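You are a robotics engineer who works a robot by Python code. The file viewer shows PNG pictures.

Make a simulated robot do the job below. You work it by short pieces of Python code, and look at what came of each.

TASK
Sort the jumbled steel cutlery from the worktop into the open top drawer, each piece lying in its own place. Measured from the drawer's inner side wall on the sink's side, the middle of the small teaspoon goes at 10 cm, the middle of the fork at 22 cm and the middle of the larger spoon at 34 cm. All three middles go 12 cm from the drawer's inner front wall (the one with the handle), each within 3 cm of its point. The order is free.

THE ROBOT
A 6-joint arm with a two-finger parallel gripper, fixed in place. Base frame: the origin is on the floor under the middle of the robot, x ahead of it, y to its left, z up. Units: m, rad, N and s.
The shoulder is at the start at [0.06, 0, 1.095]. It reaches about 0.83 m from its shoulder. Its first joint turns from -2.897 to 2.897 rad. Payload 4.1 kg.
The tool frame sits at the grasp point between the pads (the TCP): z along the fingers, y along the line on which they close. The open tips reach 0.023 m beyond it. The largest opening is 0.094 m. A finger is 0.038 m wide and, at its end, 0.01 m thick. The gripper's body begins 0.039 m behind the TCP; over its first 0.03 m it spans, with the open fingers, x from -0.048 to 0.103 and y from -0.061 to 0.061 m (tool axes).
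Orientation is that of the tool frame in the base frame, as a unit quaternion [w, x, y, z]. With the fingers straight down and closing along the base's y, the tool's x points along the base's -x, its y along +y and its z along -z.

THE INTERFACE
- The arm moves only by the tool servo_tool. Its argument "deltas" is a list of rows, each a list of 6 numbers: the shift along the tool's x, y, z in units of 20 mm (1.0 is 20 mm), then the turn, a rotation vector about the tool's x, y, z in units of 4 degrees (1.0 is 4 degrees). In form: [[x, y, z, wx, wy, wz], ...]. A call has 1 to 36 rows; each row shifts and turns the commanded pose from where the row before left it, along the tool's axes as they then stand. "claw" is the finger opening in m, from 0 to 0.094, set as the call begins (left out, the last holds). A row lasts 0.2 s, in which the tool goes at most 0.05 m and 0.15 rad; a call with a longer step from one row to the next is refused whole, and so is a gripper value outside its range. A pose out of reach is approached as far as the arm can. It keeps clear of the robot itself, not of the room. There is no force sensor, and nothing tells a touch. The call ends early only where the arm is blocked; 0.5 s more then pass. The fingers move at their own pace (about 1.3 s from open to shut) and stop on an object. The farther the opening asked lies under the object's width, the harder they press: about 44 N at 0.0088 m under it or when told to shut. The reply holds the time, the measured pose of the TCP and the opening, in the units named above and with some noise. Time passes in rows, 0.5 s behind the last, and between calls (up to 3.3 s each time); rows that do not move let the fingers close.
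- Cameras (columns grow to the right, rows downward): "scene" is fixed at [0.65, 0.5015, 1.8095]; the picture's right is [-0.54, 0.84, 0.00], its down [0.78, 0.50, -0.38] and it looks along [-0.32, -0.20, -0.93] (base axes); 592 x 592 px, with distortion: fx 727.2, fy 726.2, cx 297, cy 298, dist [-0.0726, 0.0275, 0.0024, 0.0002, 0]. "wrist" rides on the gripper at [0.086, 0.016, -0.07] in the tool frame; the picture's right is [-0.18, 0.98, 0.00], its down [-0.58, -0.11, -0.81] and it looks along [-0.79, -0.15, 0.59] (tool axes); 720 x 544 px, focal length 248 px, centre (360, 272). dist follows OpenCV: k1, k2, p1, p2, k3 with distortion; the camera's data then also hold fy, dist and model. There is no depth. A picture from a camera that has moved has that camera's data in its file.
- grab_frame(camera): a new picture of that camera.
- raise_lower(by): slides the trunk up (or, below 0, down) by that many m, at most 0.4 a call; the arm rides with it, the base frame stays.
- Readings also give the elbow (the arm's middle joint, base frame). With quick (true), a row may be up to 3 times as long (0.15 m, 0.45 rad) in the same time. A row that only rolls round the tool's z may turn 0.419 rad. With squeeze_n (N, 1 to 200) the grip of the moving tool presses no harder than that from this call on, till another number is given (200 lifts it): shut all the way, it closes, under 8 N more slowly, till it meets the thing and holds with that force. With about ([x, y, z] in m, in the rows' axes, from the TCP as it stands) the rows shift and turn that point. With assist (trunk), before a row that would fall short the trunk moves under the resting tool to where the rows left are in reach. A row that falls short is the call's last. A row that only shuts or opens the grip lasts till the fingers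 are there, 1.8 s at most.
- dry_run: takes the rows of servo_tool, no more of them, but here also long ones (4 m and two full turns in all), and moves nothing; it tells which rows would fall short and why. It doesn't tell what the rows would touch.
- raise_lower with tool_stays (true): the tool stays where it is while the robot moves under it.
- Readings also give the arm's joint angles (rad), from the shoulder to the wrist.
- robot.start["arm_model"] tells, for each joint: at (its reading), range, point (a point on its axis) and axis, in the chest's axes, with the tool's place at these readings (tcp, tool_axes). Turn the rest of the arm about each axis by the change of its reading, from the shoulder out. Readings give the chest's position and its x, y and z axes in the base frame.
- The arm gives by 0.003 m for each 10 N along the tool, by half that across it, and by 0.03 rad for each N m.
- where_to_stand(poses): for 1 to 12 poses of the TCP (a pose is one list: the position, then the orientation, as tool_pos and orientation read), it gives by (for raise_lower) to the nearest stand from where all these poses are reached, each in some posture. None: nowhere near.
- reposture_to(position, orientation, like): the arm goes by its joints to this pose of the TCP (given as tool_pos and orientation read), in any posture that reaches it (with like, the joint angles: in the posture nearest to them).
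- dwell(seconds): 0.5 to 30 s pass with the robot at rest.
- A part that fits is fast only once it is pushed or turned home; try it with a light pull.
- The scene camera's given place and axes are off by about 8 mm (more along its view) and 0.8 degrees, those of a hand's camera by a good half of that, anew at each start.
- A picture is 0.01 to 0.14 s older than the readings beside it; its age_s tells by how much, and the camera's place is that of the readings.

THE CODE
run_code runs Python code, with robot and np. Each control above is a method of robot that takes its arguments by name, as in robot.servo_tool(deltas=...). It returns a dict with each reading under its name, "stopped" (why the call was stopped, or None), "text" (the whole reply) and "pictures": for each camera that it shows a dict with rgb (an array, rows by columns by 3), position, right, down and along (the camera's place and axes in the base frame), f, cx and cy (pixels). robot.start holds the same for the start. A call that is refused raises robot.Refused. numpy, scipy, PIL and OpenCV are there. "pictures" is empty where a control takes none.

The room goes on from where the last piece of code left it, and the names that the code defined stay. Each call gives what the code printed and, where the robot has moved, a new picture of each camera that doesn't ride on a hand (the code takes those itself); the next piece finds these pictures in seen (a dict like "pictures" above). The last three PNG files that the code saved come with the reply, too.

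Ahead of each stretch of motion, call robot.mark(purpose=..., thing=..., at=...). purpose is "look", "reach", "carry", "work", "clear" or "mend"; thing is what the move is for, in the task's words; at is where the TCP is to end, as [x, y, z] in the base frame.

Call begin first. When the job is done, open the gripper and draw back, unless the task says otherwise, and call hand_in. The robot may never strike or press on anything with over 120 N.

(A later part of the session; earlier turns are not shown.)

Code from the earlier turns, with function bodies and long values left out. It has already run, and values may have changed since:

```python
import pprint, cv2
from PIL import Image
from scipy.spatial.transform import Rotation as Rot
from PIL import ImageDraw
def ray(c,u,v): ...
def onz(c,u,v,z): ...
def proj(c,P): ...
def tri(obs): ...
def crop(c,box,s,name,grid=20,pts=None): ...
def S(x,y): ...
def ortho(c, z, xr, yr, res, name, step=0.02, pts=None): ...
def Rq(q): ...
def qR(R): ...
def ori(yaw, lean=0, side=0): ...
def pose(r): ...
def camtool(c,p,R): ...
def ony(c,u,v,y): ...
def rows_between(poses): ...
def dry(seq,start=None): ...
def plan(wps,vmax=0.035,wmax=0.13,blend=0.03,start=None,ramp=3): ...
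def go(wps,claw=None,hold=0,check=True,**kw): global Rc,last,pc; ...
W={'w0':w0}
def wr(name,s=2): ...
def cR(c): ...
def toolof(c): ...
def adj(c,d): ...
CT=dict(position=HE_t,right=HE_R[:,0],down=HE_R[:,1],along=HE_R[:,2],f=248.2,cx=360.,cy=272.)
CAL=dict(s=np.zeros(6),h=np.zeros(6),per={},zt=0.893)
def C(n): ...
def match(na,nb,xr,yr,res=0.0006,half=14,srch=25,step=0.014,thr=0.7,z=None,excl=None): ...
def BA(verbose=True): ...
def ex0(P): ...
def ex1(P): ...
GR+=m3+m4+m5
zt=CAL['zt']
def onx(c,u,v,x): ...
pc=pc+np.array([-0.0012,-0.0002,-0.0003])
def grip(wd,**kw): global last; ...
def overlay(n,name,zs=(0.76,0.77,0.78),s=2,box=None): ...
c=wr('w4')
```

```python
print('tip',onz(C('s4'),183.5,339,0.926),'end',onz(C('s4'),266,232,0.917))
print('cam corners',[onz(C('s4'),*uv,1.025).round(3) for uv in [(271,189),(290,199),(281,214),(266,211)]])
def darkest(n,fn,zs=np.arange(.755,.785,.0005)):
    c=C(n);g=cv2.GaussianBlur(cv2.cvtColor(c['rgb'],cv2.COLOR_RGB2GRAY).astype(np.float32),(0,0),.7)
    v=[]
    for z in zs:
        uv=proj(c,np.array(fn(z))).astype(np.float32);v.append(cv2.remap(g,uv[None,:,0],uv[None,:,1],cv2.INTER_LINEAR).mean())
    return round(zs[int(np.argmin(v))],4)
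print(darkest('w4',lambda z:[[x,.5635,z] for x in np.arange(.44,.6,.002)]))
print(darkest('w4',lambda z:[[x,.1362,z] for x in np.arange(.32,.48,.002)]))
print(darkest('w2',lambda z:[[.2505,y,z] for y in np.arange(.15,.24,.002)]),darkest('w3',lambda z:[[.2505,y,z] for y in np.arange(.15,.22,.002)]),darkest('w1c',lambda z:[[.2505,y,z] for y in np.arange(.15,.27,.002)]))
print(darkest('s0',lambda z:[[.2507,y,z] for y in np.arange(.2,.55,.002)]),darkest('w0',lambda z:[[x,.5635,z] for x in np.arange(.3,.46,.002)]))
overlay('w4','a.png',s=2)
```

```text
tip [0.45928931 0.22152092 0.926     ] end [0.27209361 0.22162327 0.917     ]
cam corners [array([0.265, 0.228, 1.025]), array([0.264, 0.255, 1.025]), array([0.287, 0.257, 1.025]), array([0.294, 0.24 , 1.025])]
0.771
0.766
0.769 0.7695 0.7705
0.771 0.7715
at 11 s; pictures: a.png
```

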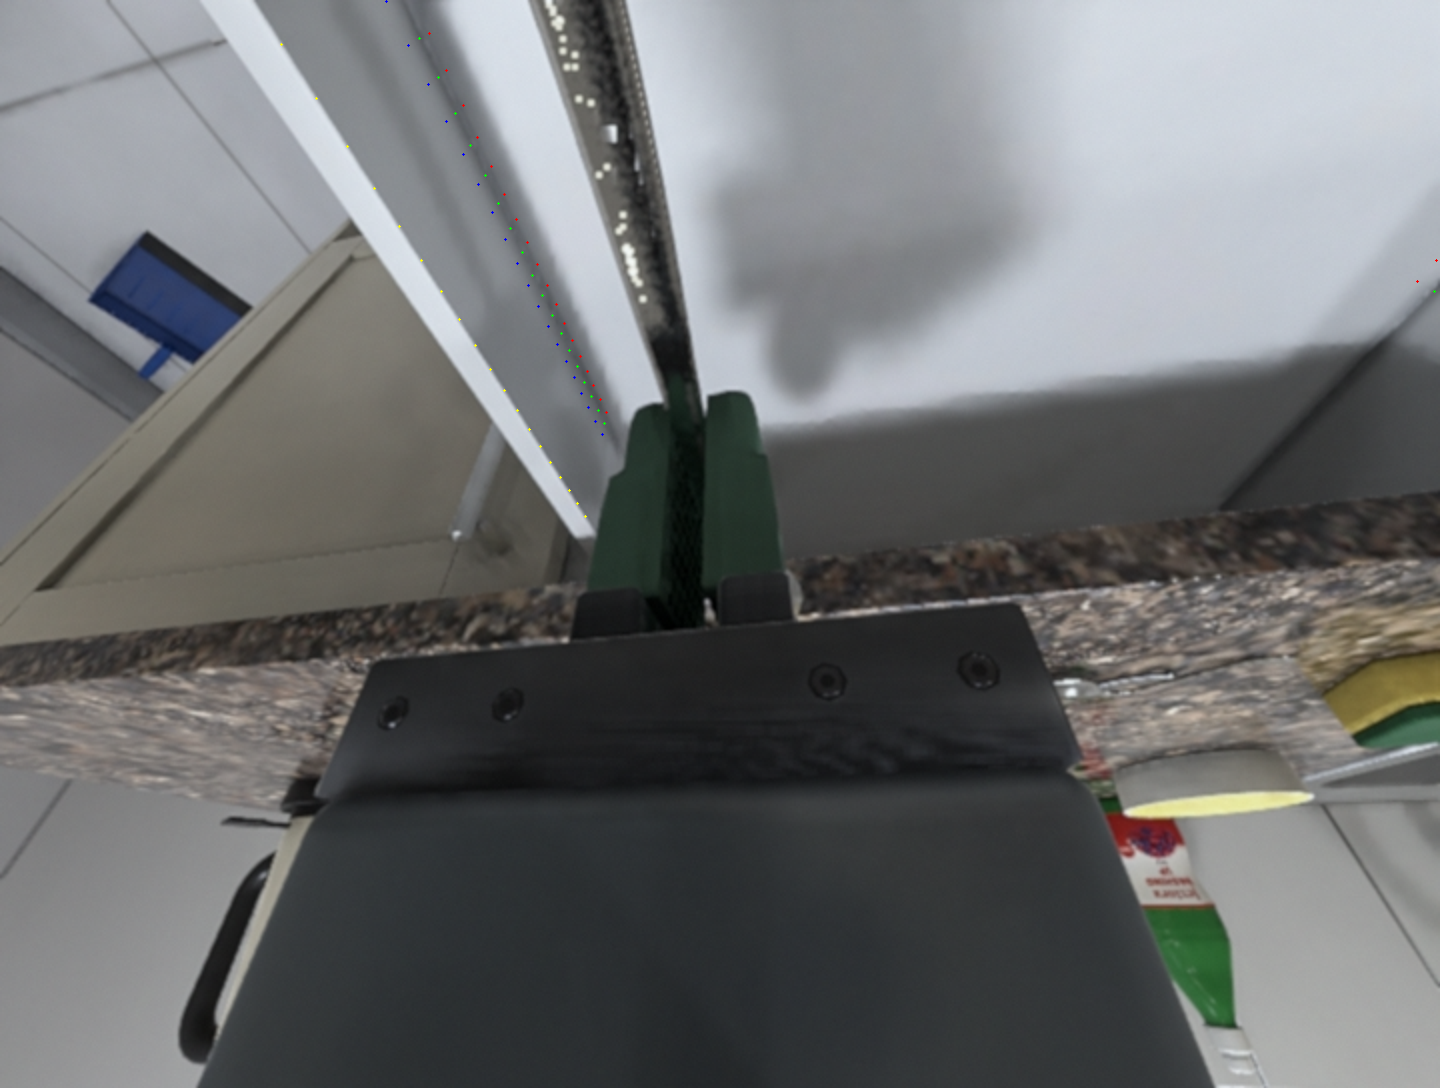

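```python
ZF=0.770
robot.mark(purpose='carry',thing='larger spoon',at=[0.375,0.2245,0.7965])
go([([0.375,0.2245,0.7965],ori(0))],vmax=0.022,ramp=4)
c=wr('w5');print(toolof(c)[0])
print(darkest('w5',lambda z:[[x,.1362,z] for x in np.arange(.32,.48,.002)]))
```

```text
rows 10 stopped None t 13.9 pos [0.3746 0.2242 0.7975] err [-0.0004 -0.0003  0.001 ] rot err deg [ 0.    0.   -0.11] w 0.006 q [-0.62, 0.806, 0.0, 2.032, 0.002, 0.304, 0.616] chest [-0.0008, -0.0001, 1.0948]
[0.37505202 0.22452086 0.79779057]
0.7675
at 14 s; pictures: scene, w5.png
```

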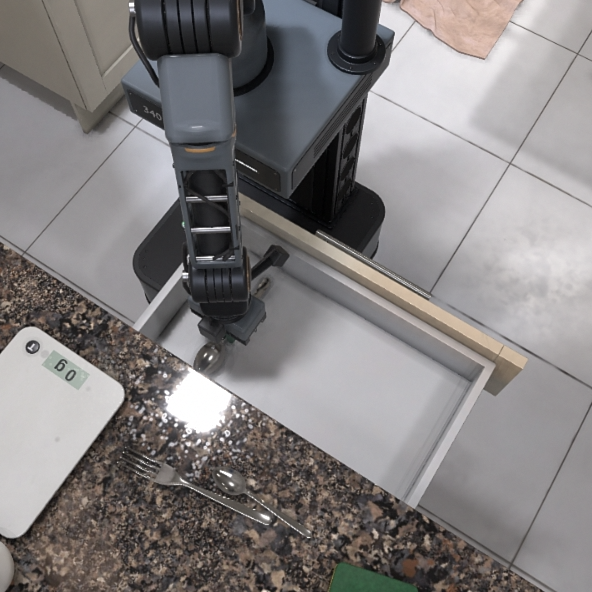

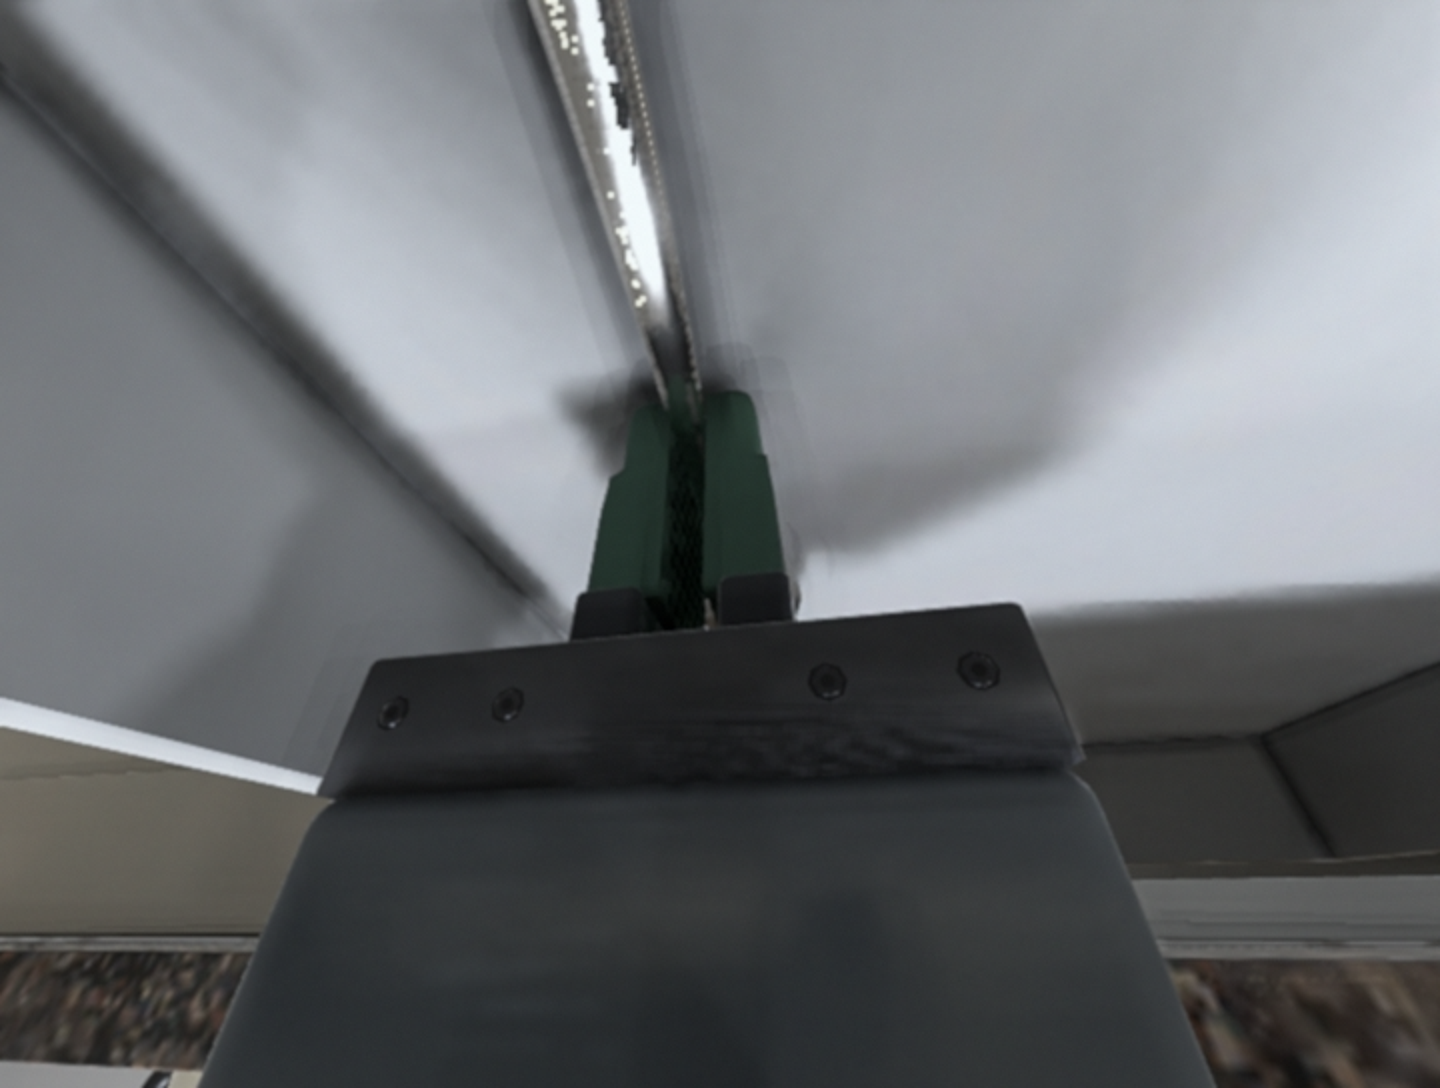

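```python
W['w5']=robot.grab_frame(camera='wrist')['pictures']['wrist'];print(toolof(W['w5'])[0])
zf=darkest('w5',lambda z:[[x,.5635,z] for x in np.arange(.58,.68,.002)]);print(zf)
robot.mark(purpose='clear',thing='larger spoon',at=[0.375,0.2245,0.7965])
grip(0.024)
c=wr('w6');print(toolof(c)[0])
ortho(C('s4'),zt+.010,(0.55,0.65),(0.22,0.50),0.0002,'c.png',step=.01)
for uv in [(354.5,283),(362,276),(372,273.5),(380,274.7),(387,274.5),(395,272),(405,268.8),(415,265.6),(425,262.5),(435,259.6)]:
    o,d=ray(C('w0'),*uv)
    # vertical plane of the fork
    a=np.array([0.6183,0.2448]);b=np.array([0.5855,0.435]);n=np.array([b[1]-a[1],a[0]-b[0],0]);t=(np.r_[a,0]-o)@n/(d@n)
    print(uv,(o+t*d-[0,0,zt]).round(4))
```

```text
[0.37505202 0.22452086 0.79779057]
0.769
grip t 14.6 w 0.0239 [0.3746, 0.2243, 0.7975] None
[0.37505436 0.22462995 0.79769138]
(354.5, 283) [0.618  0.2468 0.0154]
(362, 276) [ 6.147e-01  2.657e-01 -1.000e-04]
(372, 273.5) [ 0.6104  0.2906 -0.001 ]
(380, 274.7) [0.6071 0.3096 0.0074]
(387, 274.5) [0.6043 0.3259 0.0111]
(395, 272) [0.6011 0.3447 0.0089]
(405, 268.8) [0.5971 0.3679 0.0061]
(415, 265.6) [0.5932 0.3906 0.0033]
(425, 262.5) [0.5893 0.4129 0.0008]
(435, 259.6) [ 0.5855  0.4347 -0.0011]
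at 15 s; pictures: scene, w6.png, c.png
```

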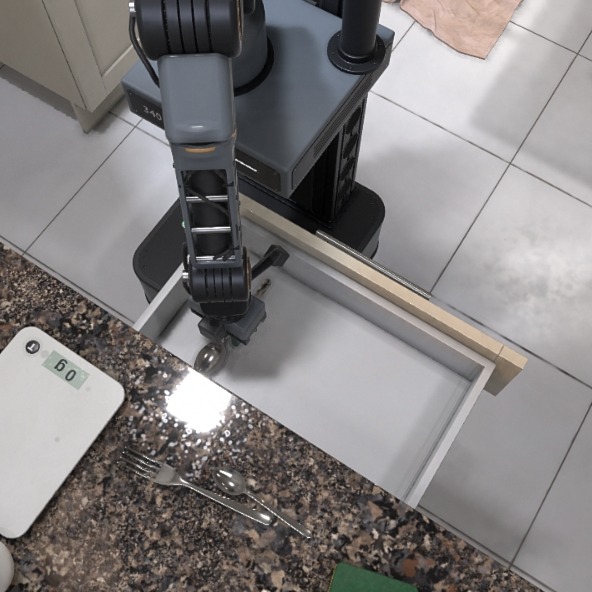

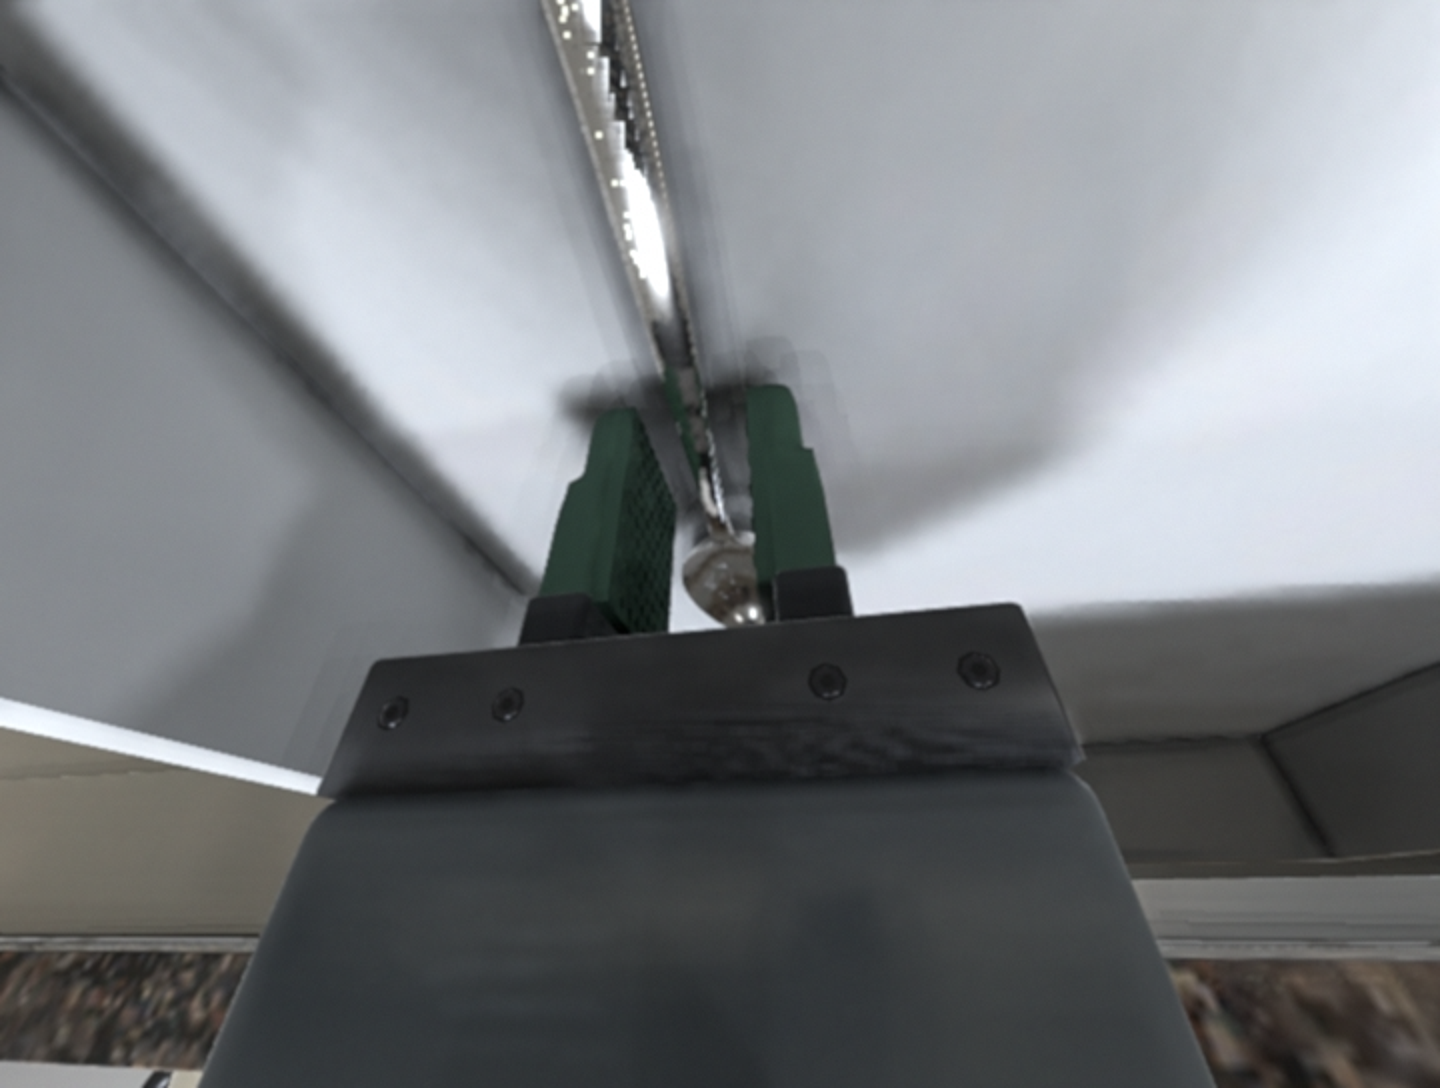

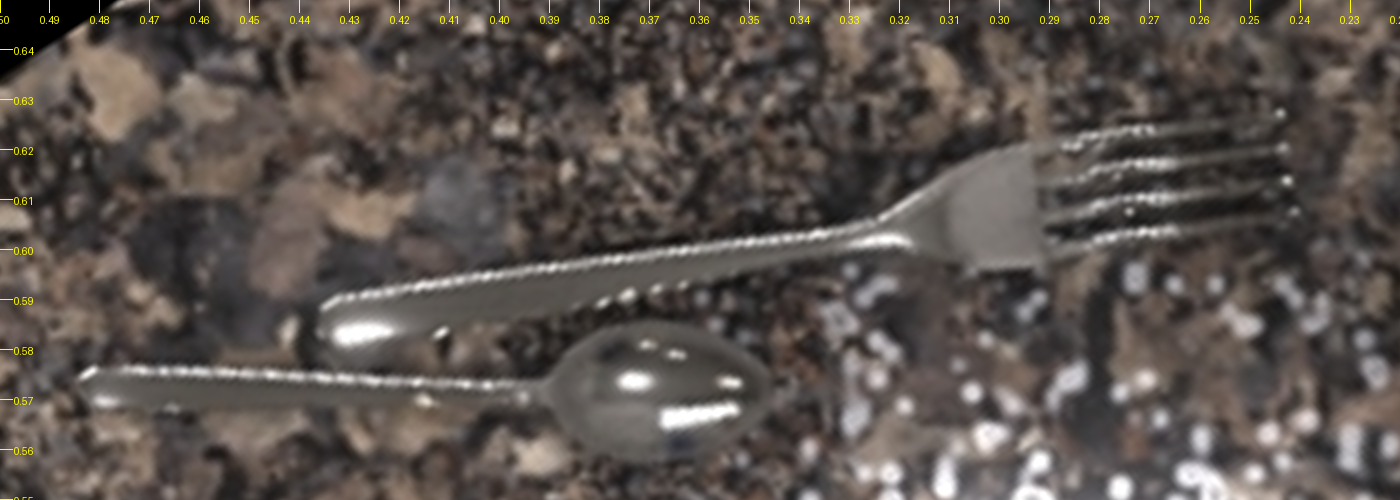

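```python
ZF=0.7695
robot.mark(purpose='reach',thing='fork',at=[0.6014,0.339,0.9373])
go([([0.375,0.2245,0.88],ori(0)),([0.41,0.245,0.975],ori(-22,4)),([0.56,0.32,0.99],ori(-75,14)),([0.6014,0.339,0.968],ori(-80,15))],claw=0.018,vmax=0.032,wmax=0.125,blend=0.03)
c=wr('w7');print(toolof(c)[0])
```

```text
rows 17 stopped None t 18.5 pos [0.6011 0.3385 0.9666] err [-0.0003 -0.0005 -0.0014] rot err deg [0.13 0.18 0.12] w 0.0181 q [-0.49, 1.075, 0.0, 0.819, 0.272, 1.18, 1.791] chest [-0.0007, 0.0, 1.0948]
[0.60231863 0.33733546 0.96834318]
at 18 s; pictures: scene, w7.png
```

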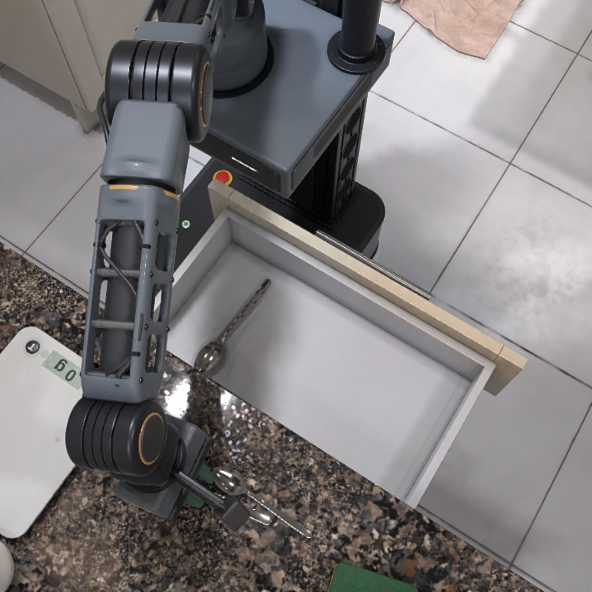

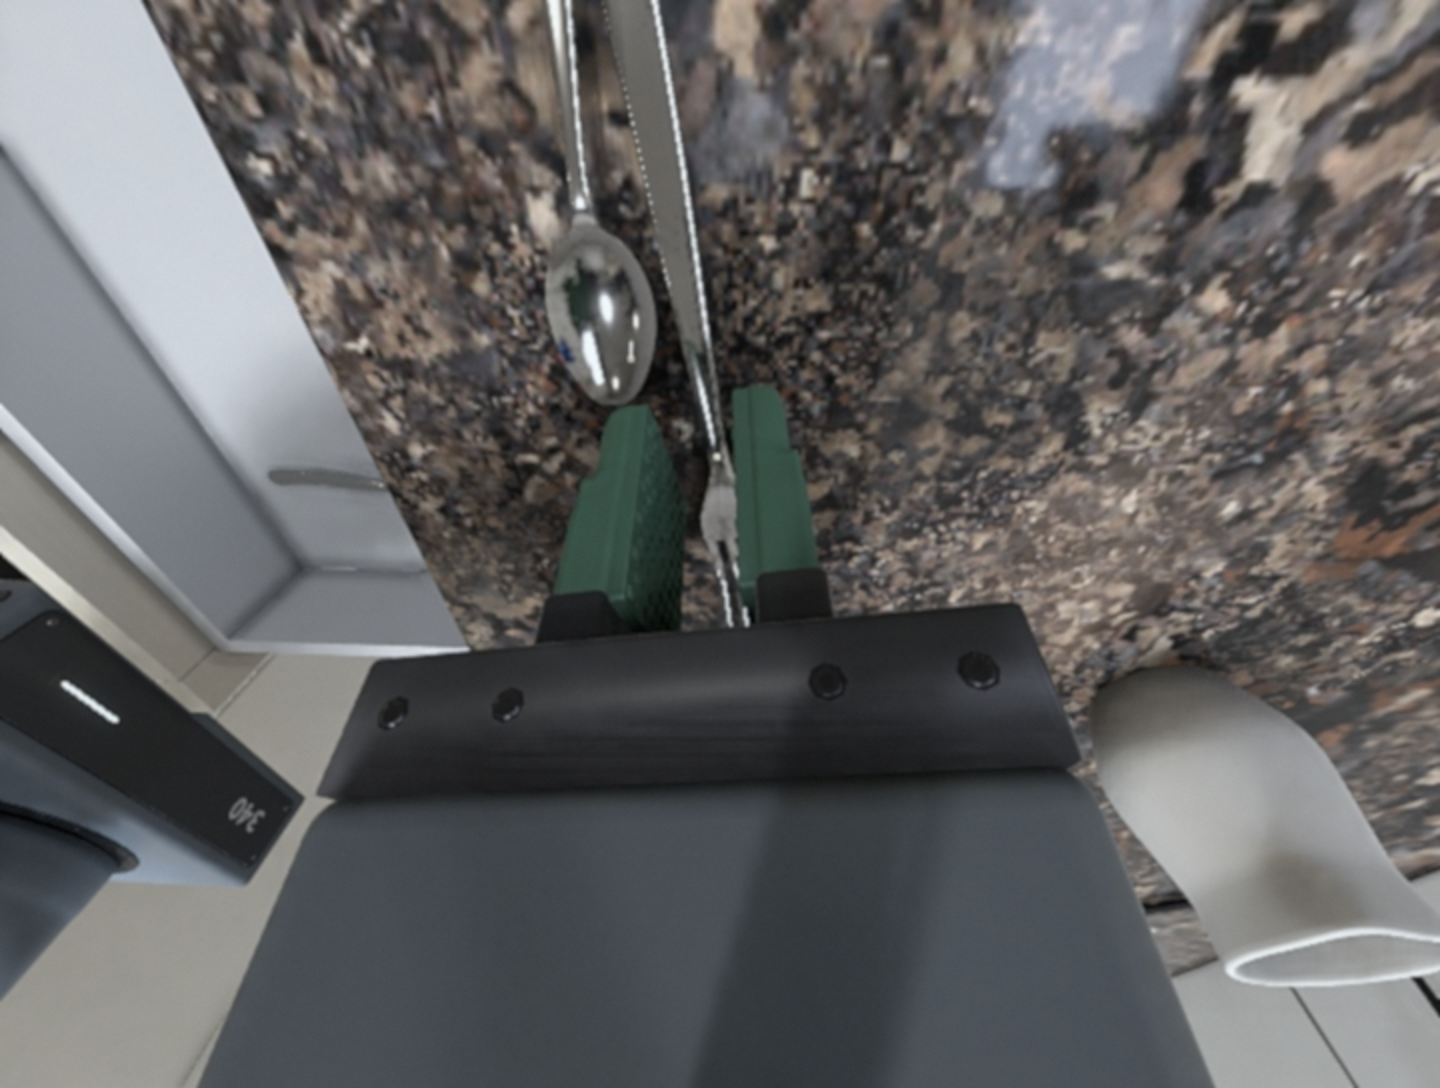

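```python
W['w7']=robot.grab_frame(camera='wrist')['pictures']['wrist'];print(toolof(W['w7'])[0])
W['s5']=robot.grab_frame(camera='scene')['pictures']['scene']
def ex2(P):
    x,y=P[:2]
    return (.55<x<.635) or x<.49 or (x<.56 and y<.33)
m6=match('w7','s0',(0.48,0.72),(0.30,0.44),thr=0.9,srch=10,excl=ex2)
print(len(m6),np.mean([x[3] for x in m6],0))
GR+=m6;BA(False);zt=CAL['zt'];print(zt,CAL['per']['w7'].round(4),CAL['h'].round(4))
def toolC(n):
    c=C(n);ct=adj(CT,CAL['h']);R=cR(c)@cR(ct).T;return c['position']-R@ct['position'],Rot.from_matrix(R)
print(toolC('w7')[0])
def foot(p,R,w): return [p+R.apply([sx*.018,sy*(w/2+t),.023]) for sx in(-1,1) for sy in(-1,1) for t in(0,.01)]
fp=foot(np.array([0.6014,0.339,0.9373]),ori(-80,15),.018)
ims=[ortho(C(n),zt+.010,(0.55,0.64),(0.27,0.45),0.00013,None,step=.01,pts=fp) for n in('s4','w7')]
im=Image.new('RGB',(ims[0].width,ims[0].height*2))
for i,a in enumerate(ims):im.paste(a,(0,i*a.height))
im.save('c.png')
print('teaneck',tri([(C('s4'),244.5,491),(C('w7'),292.5,110)]),'teatip',tri([(C('s4'),212.5,470.5),(C('w7'),306,203)]))
crop(W['s5'],(170,260,300,390),8,'a.png',10)
```

```text
[0.60231863 0.33733546 0.96834318]
45 [-0.00029823  0.00092794  0.        ]
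0.9082197988997415 [-0.0001 -0.0003  0.      0.0005 -0.0006  0.0007] [ 0.0035 -0.0006  0.0002 -0.0019  0.0005  0.0074]
[0.60215774 0.3375998  0.96813086]
teaneck (array([0.57267167, 0.39100107, 0.92169164]), [7.2793074893857594e-06, 7.279307489323775e-06]) teatip (array([0.5734396 , 0.34652832, 0.9246242 ]), [0.0004136237987812966, 0.00041362379878115424])
at 18 s; pictures: c.png, a.png
```

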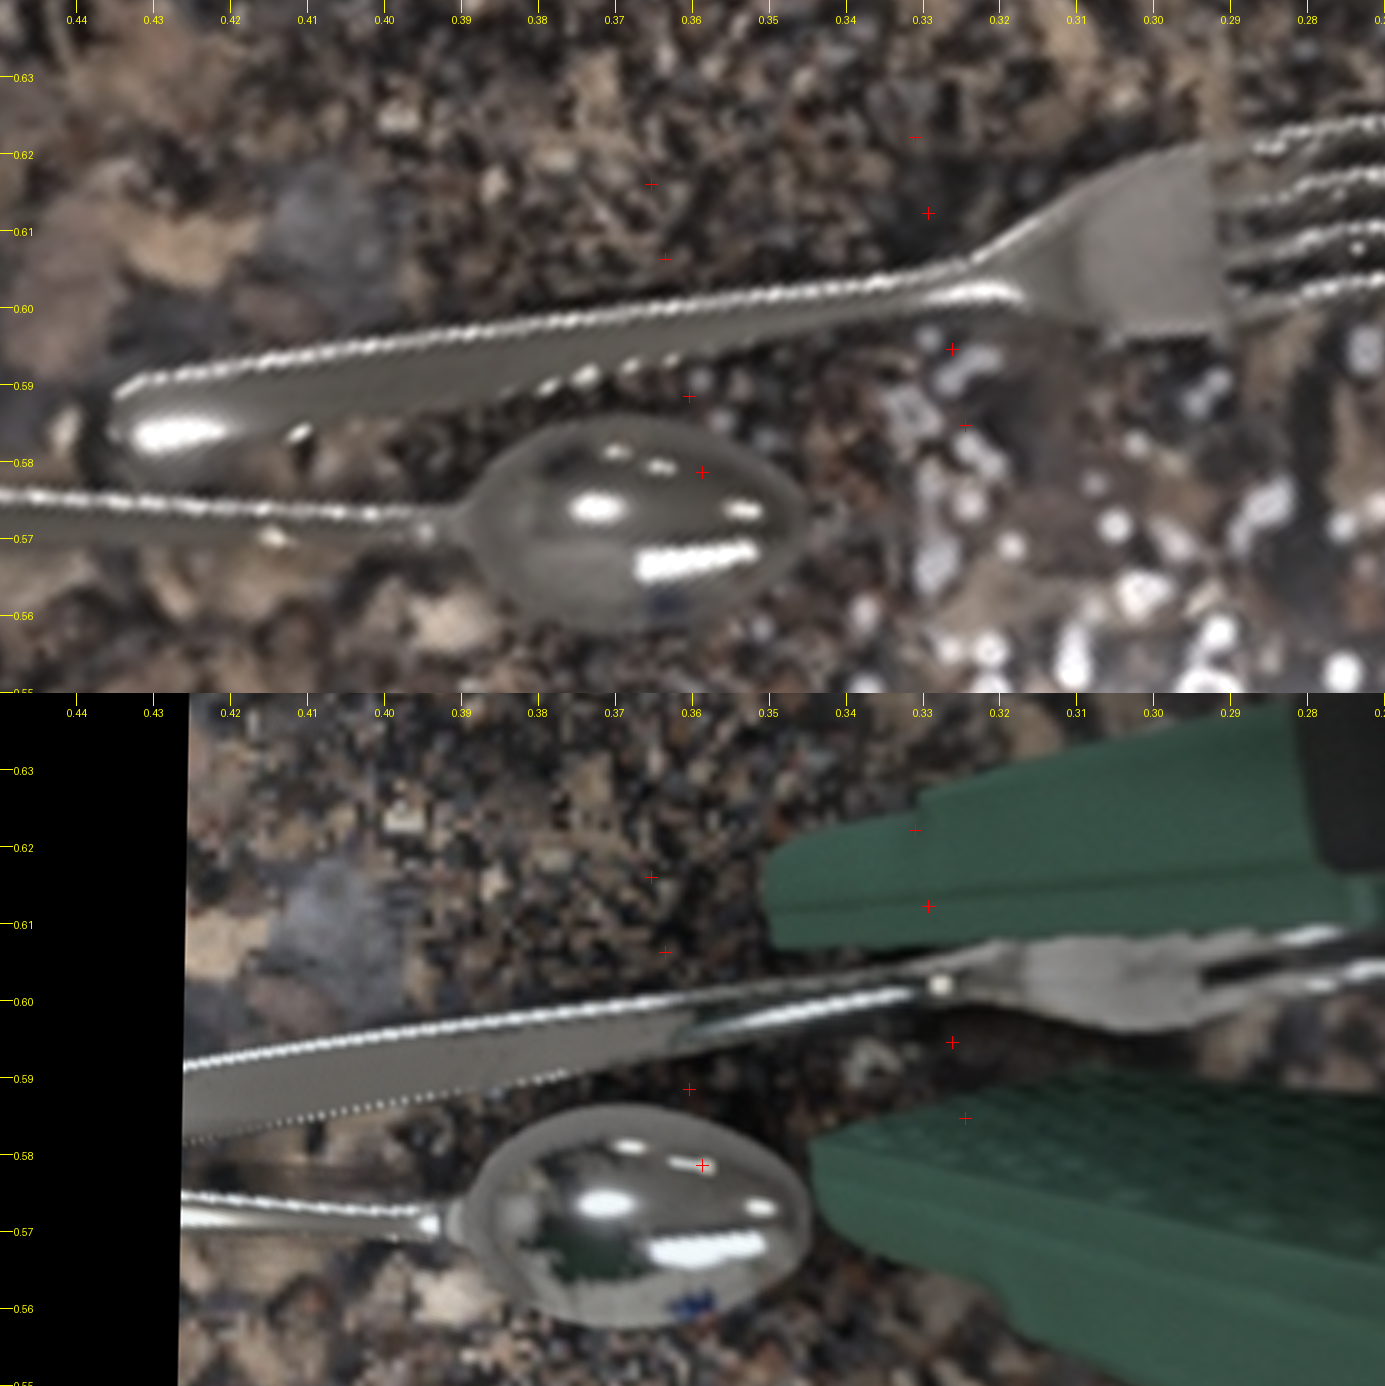

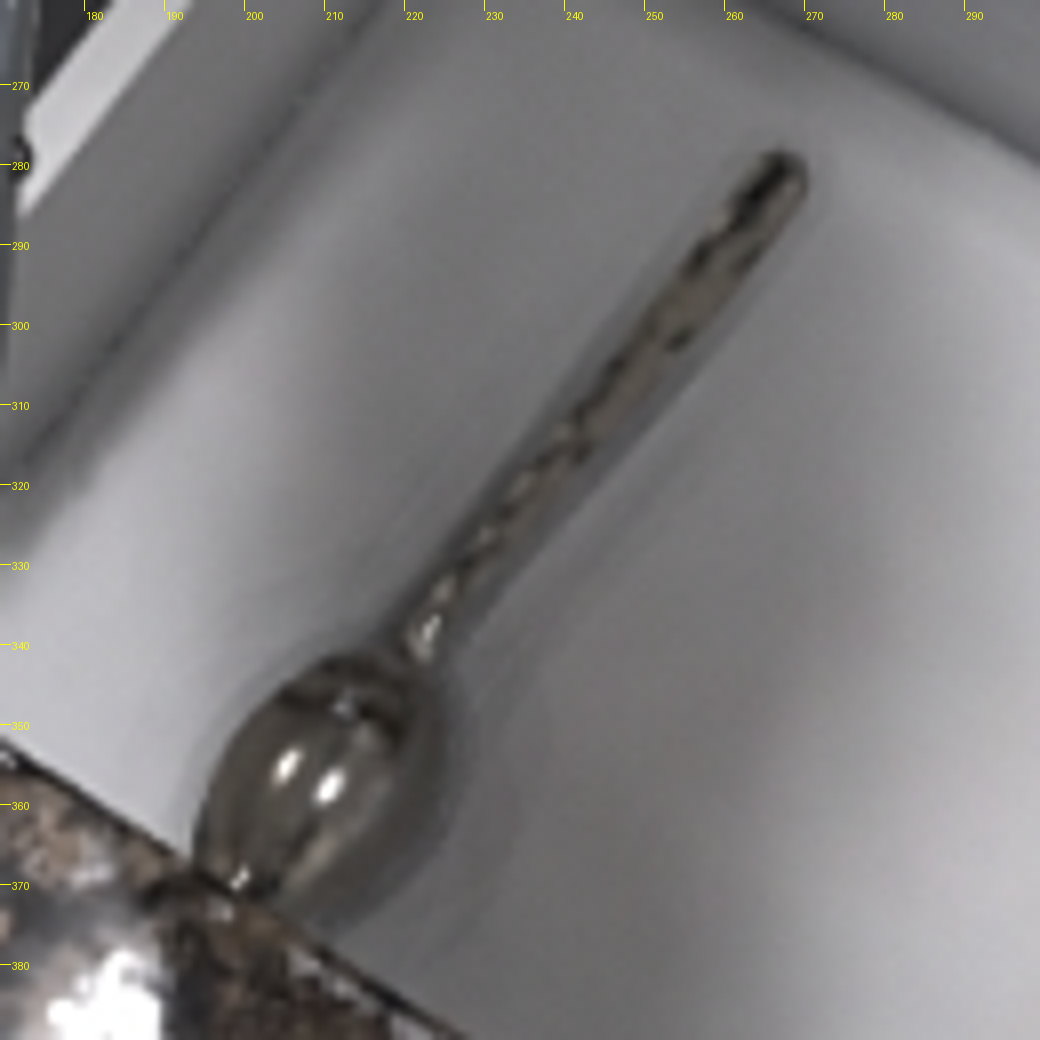

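```python
robot.mark(purpose='reach',thing='fork',at=[0.6018,0.337,0.9384])
go([([0.6018,0.337,0.952],ori(-80,20)),([0.6018,0.337,0.9384],ori(-80,20))],claw=0.0146,vmax=0.009,wmax=0.05,ramp=2,blend=0.005)
c=wr('w8');print(toolof(c)[0])
```

```text
rows 5 stopped None t 19.7 pos [0.601  0.3366 0.9385] err [-0.0008 -0.0004  0.0001] rot err deg [-0.24 -0.07 -0.18] w 0.0142 q [-0.466, 1.091, 0.0, 0.894, 0.377, 1.082, 1.696] chest [-0.0007, 0.0, 1.0948]
[0.60103527 0.33611563 0.93858132]
at 20 s; pictures: scene, w8.png
```

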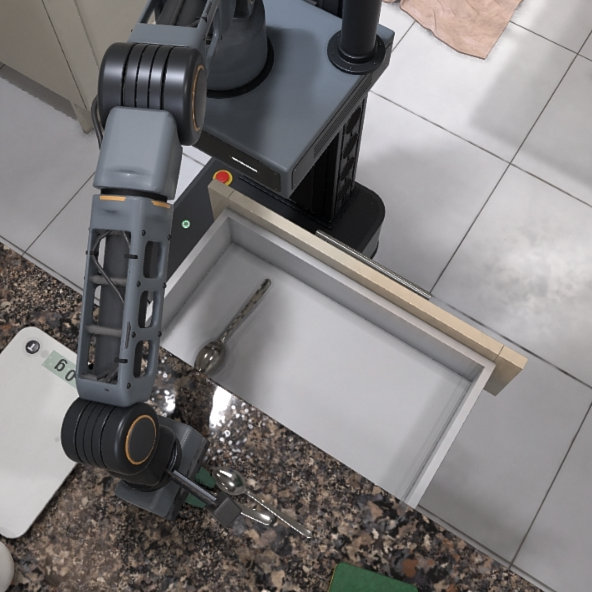

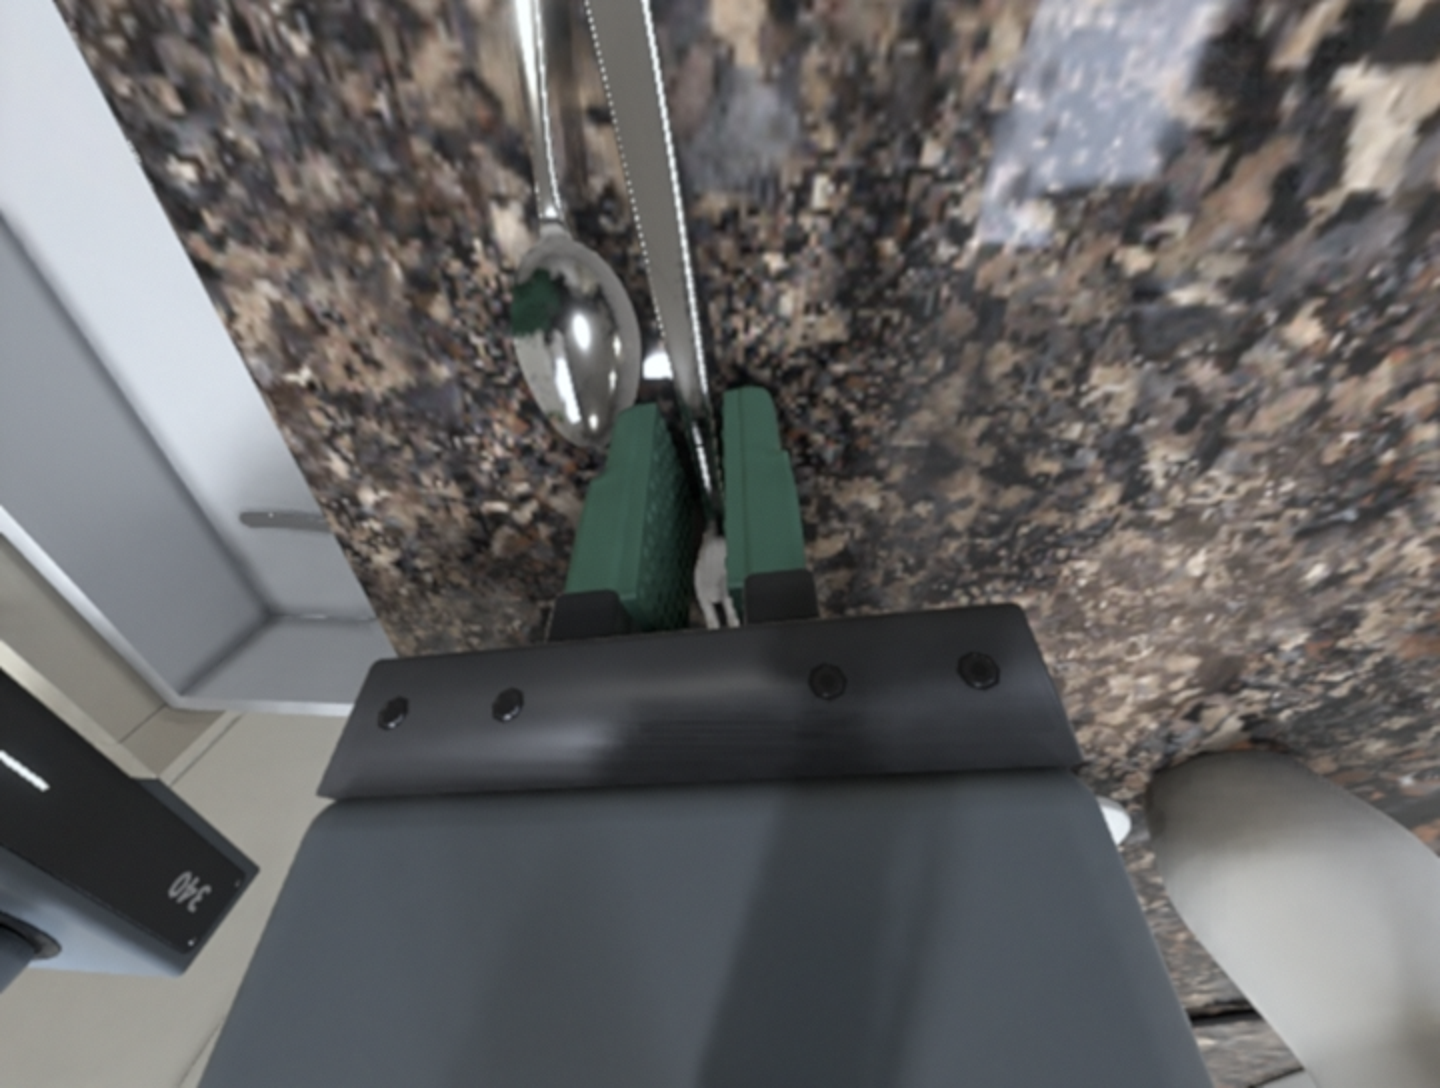

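```python
grip(0.0)
c=wr('w9');print(toolof(c)[0])
d=dry([([0.6,0.337,0.98],ori(-80,20)),([0.372,0.3435,0.98],ori(0,20)),([0.375,0.3435,0.80],ori(0,20))]);print(d['text'])
```

```text
grip t 20.9 w 0.0072 [0.601, 0.3368, 0.9384] None
[0.60103799 0.3363154  0.9385813 ]
every row is in reach
at 21 s; pictures: scene, w9.png
```

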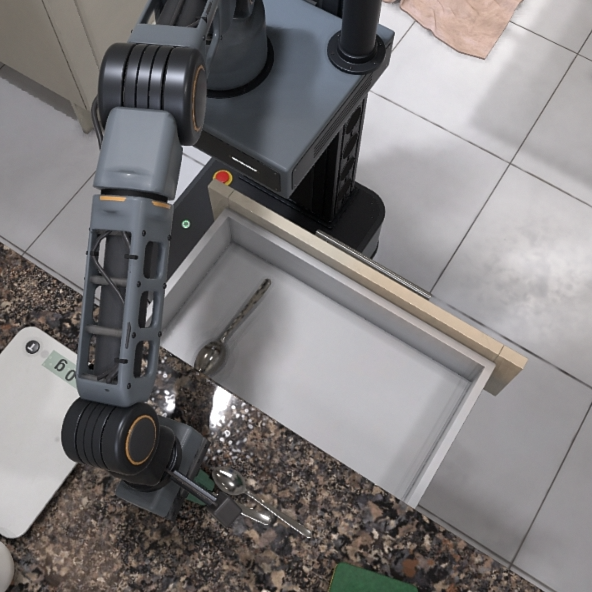

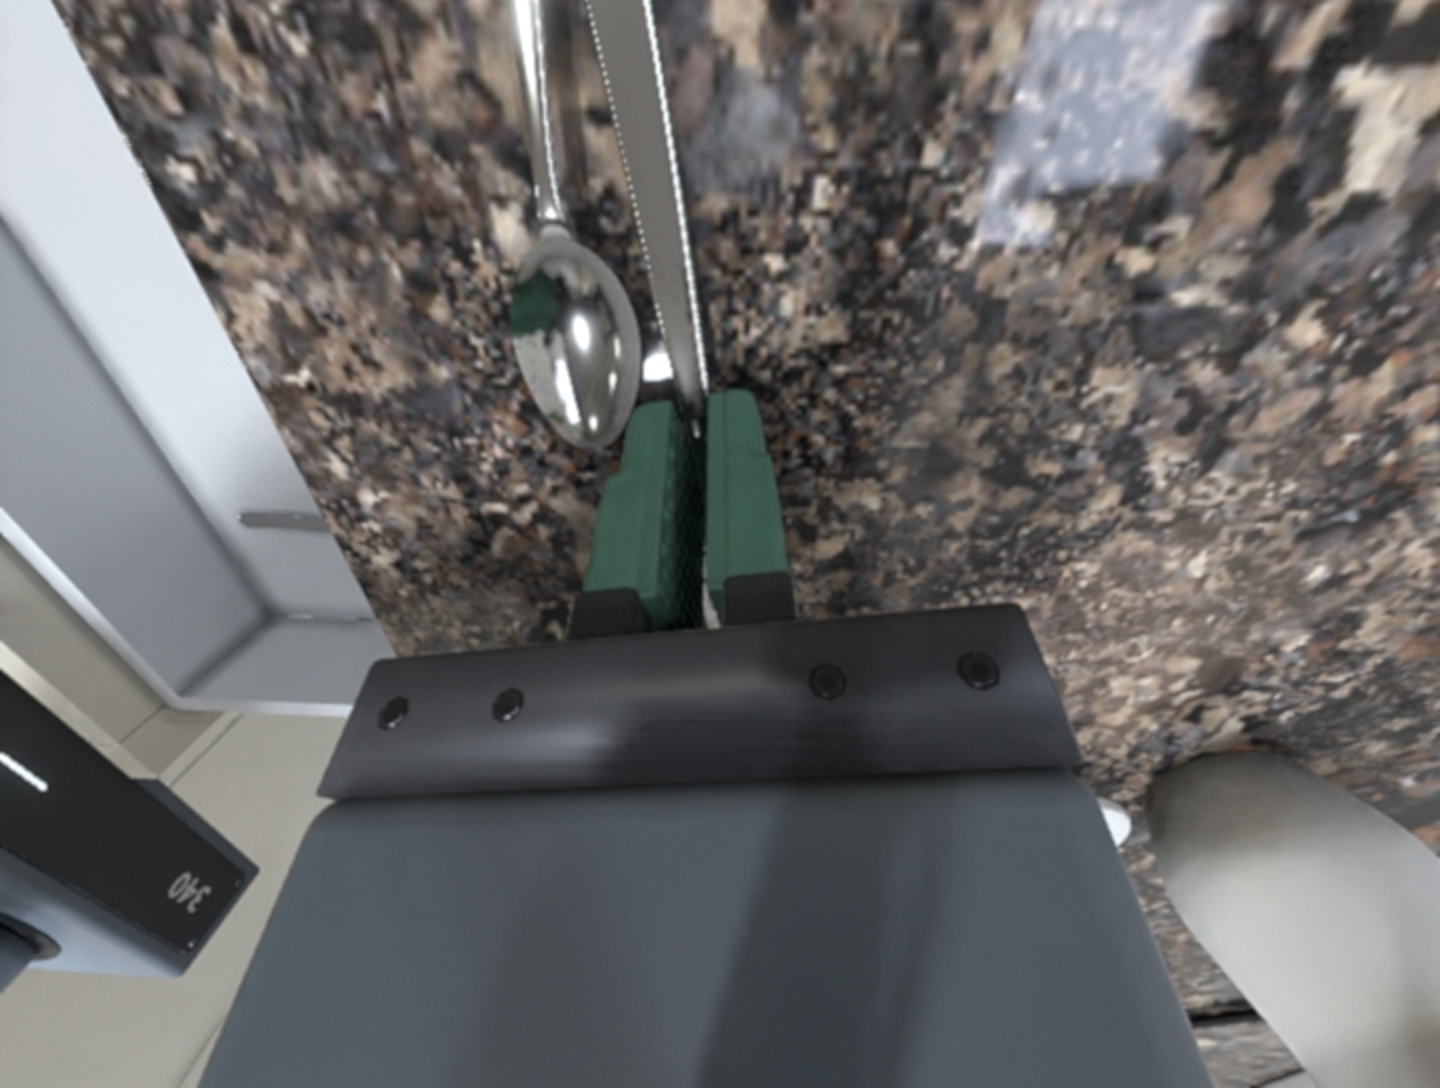

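```python
robot.mark(purpose='carry',thing='fork',at=[0.375,0.3435,0.800])
go([([0.6018,0.337,0.982],ori(-80,20)),([0.371,0.3435,0.982],ori(0,20)),([0.371,0.3435,0.945],ori(0,20))],vmax=0.025,wmax=0.125,blend=0.02)
c=wr('w10');print(toolof(c)[0])
W['s6']=robot.grab_frame(camera='scene')['pictures']['scene']
crop(W['s6'],(190,200,370,420),6,'a.png')
```

```text
rows 17 stopped None t 24.7 pos [0.3703 0.343  0.9469] err [-0.0007 -0.0005  0.0019] rot err deg [-0.09  0.15 -0.13] w 0.0072 q [-0.745, 0.705, 0.0, 1.593, 0.264, 1.121, 0.595] chest [-0.0006, 0.0001, 1.0948]
[0.3722738  0.3429432  0.94583041]
at 25 s; pictures: scene, w10.png, a.png
```

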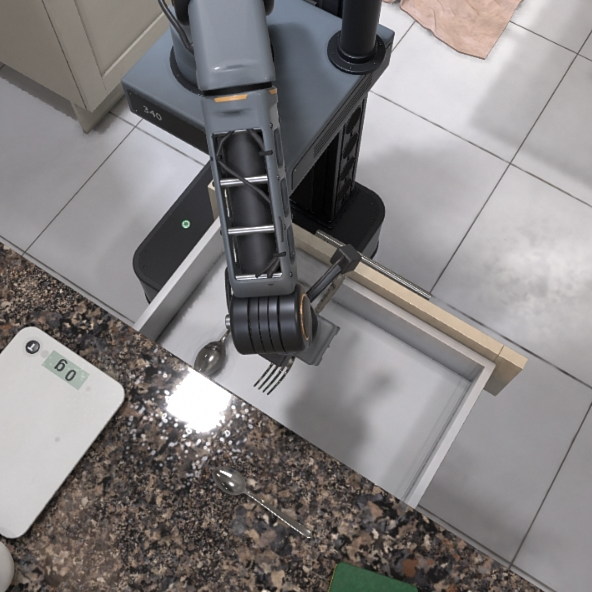

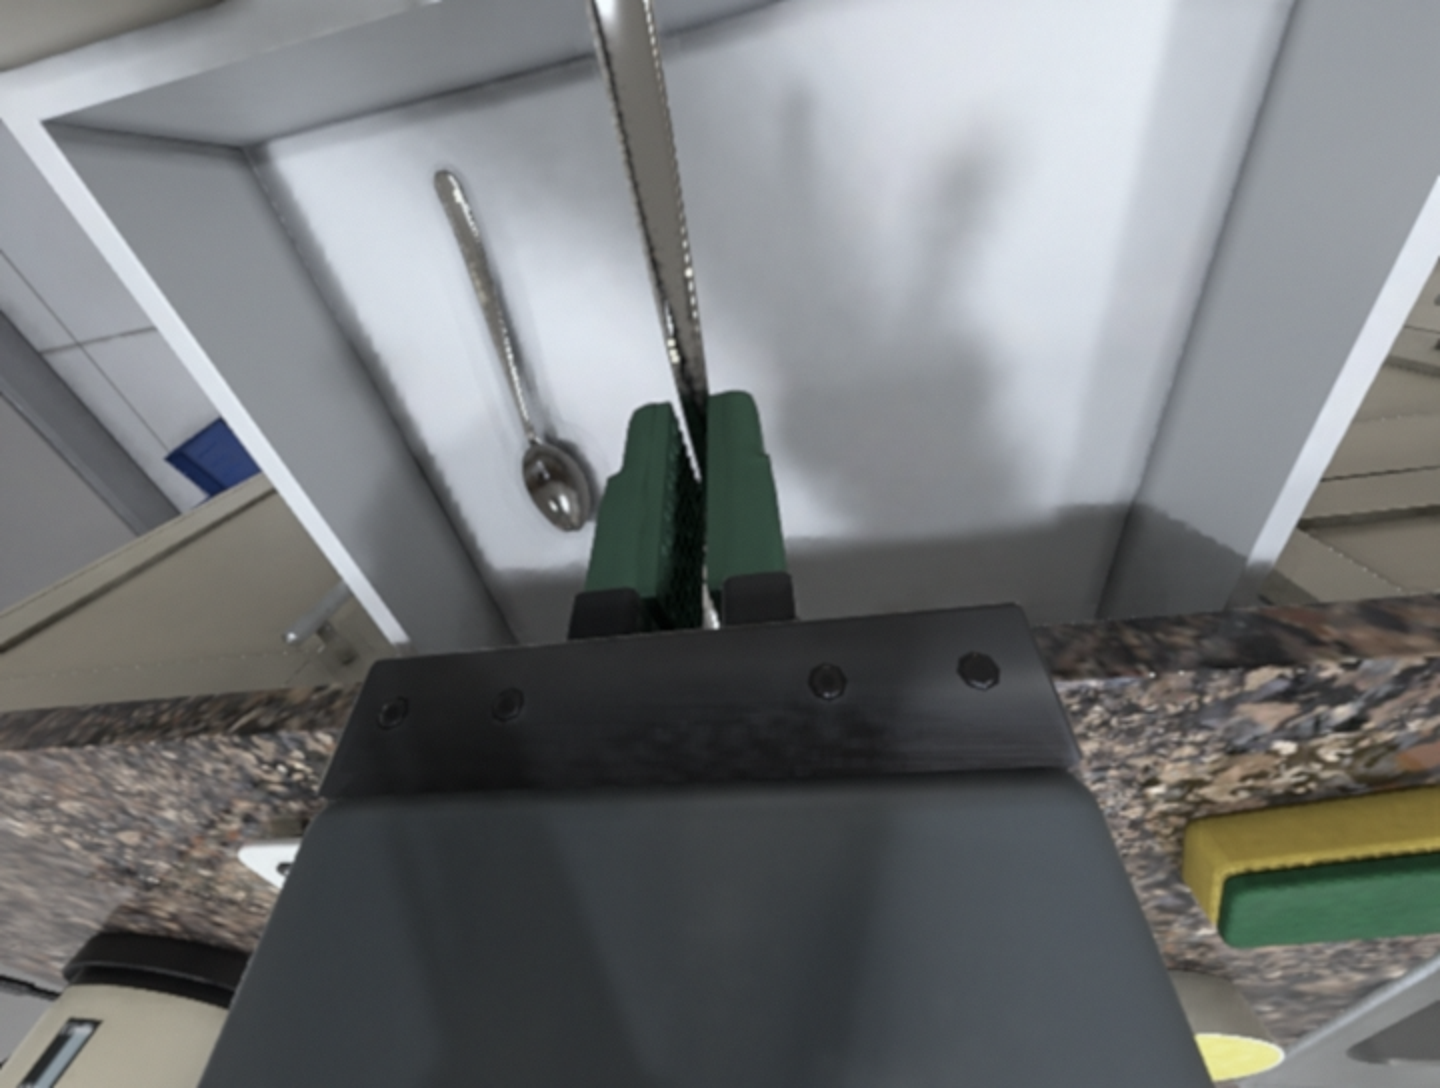

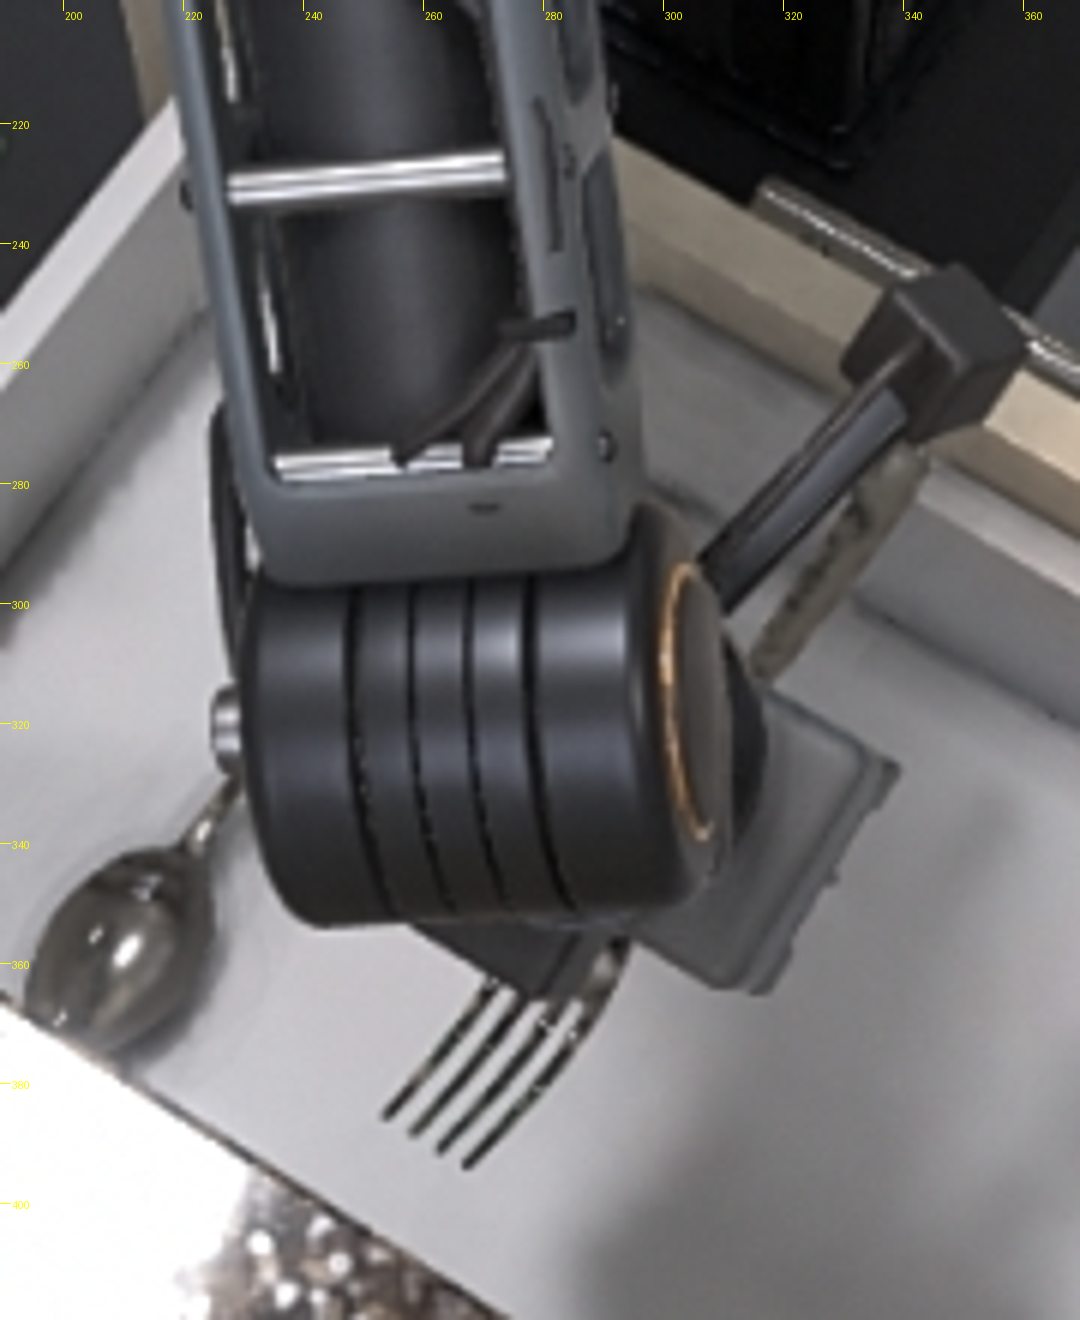

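```python
print('fork tip',onz(C('s6'),260,390,0.934),'end',onz(C('s6'),341,273.5,0.918))
print('box',onz(C('s6'),279,365.5,1.005),onz(C('s6'),258,353.5,1.005),'housing',onz(C('s6'),243,353,1.11))
e=tri([(C('s5'),268.5,279),(C('w10'),222,85)]);print('spoon end',e)
print('spoon neck',tri([(C('s5'),220.5,343),(C('w10'),267.5,221)]))
t=onz(C('w10'),287.5,265,ZF+.013);print('spoon tip',t,'mid',(t+e[0])/2)
print(darkest('w10',lambda z:[[x,.5635,z] for x in np.arange(.30,.46,.002)]),darkest('w10',lambda z:[[x,.1362,z] for x in np.arange(.28,.46,.002)]))
```

```text
fork tip [0.4636331 0.3406237 0.934    ] end [0.27031695 0.33943061 0.918     ]
box [0.44280235 0.35575355 1.005     ] [0.44385686 0.32787465 1.005     ] housing [0.47757339 0.33773299 1.11      ]
spoon end (array([0.274702  , 0.22251165, 0.76133173]), [0.0014422121107543857, 0.00144221211075438])
spoon neck (array([0.40372463, 0.22323663, 0.77749893]), [0.0002342531924356704, 0.00023425319243565727])
spoon tip [0.46176474 0.22828457 0.7825    ] mid [0.36823337 0.22539811 0.77191587]
0.7705 0.7655
at 25 s; pictures: none, as the robot has not moved
```

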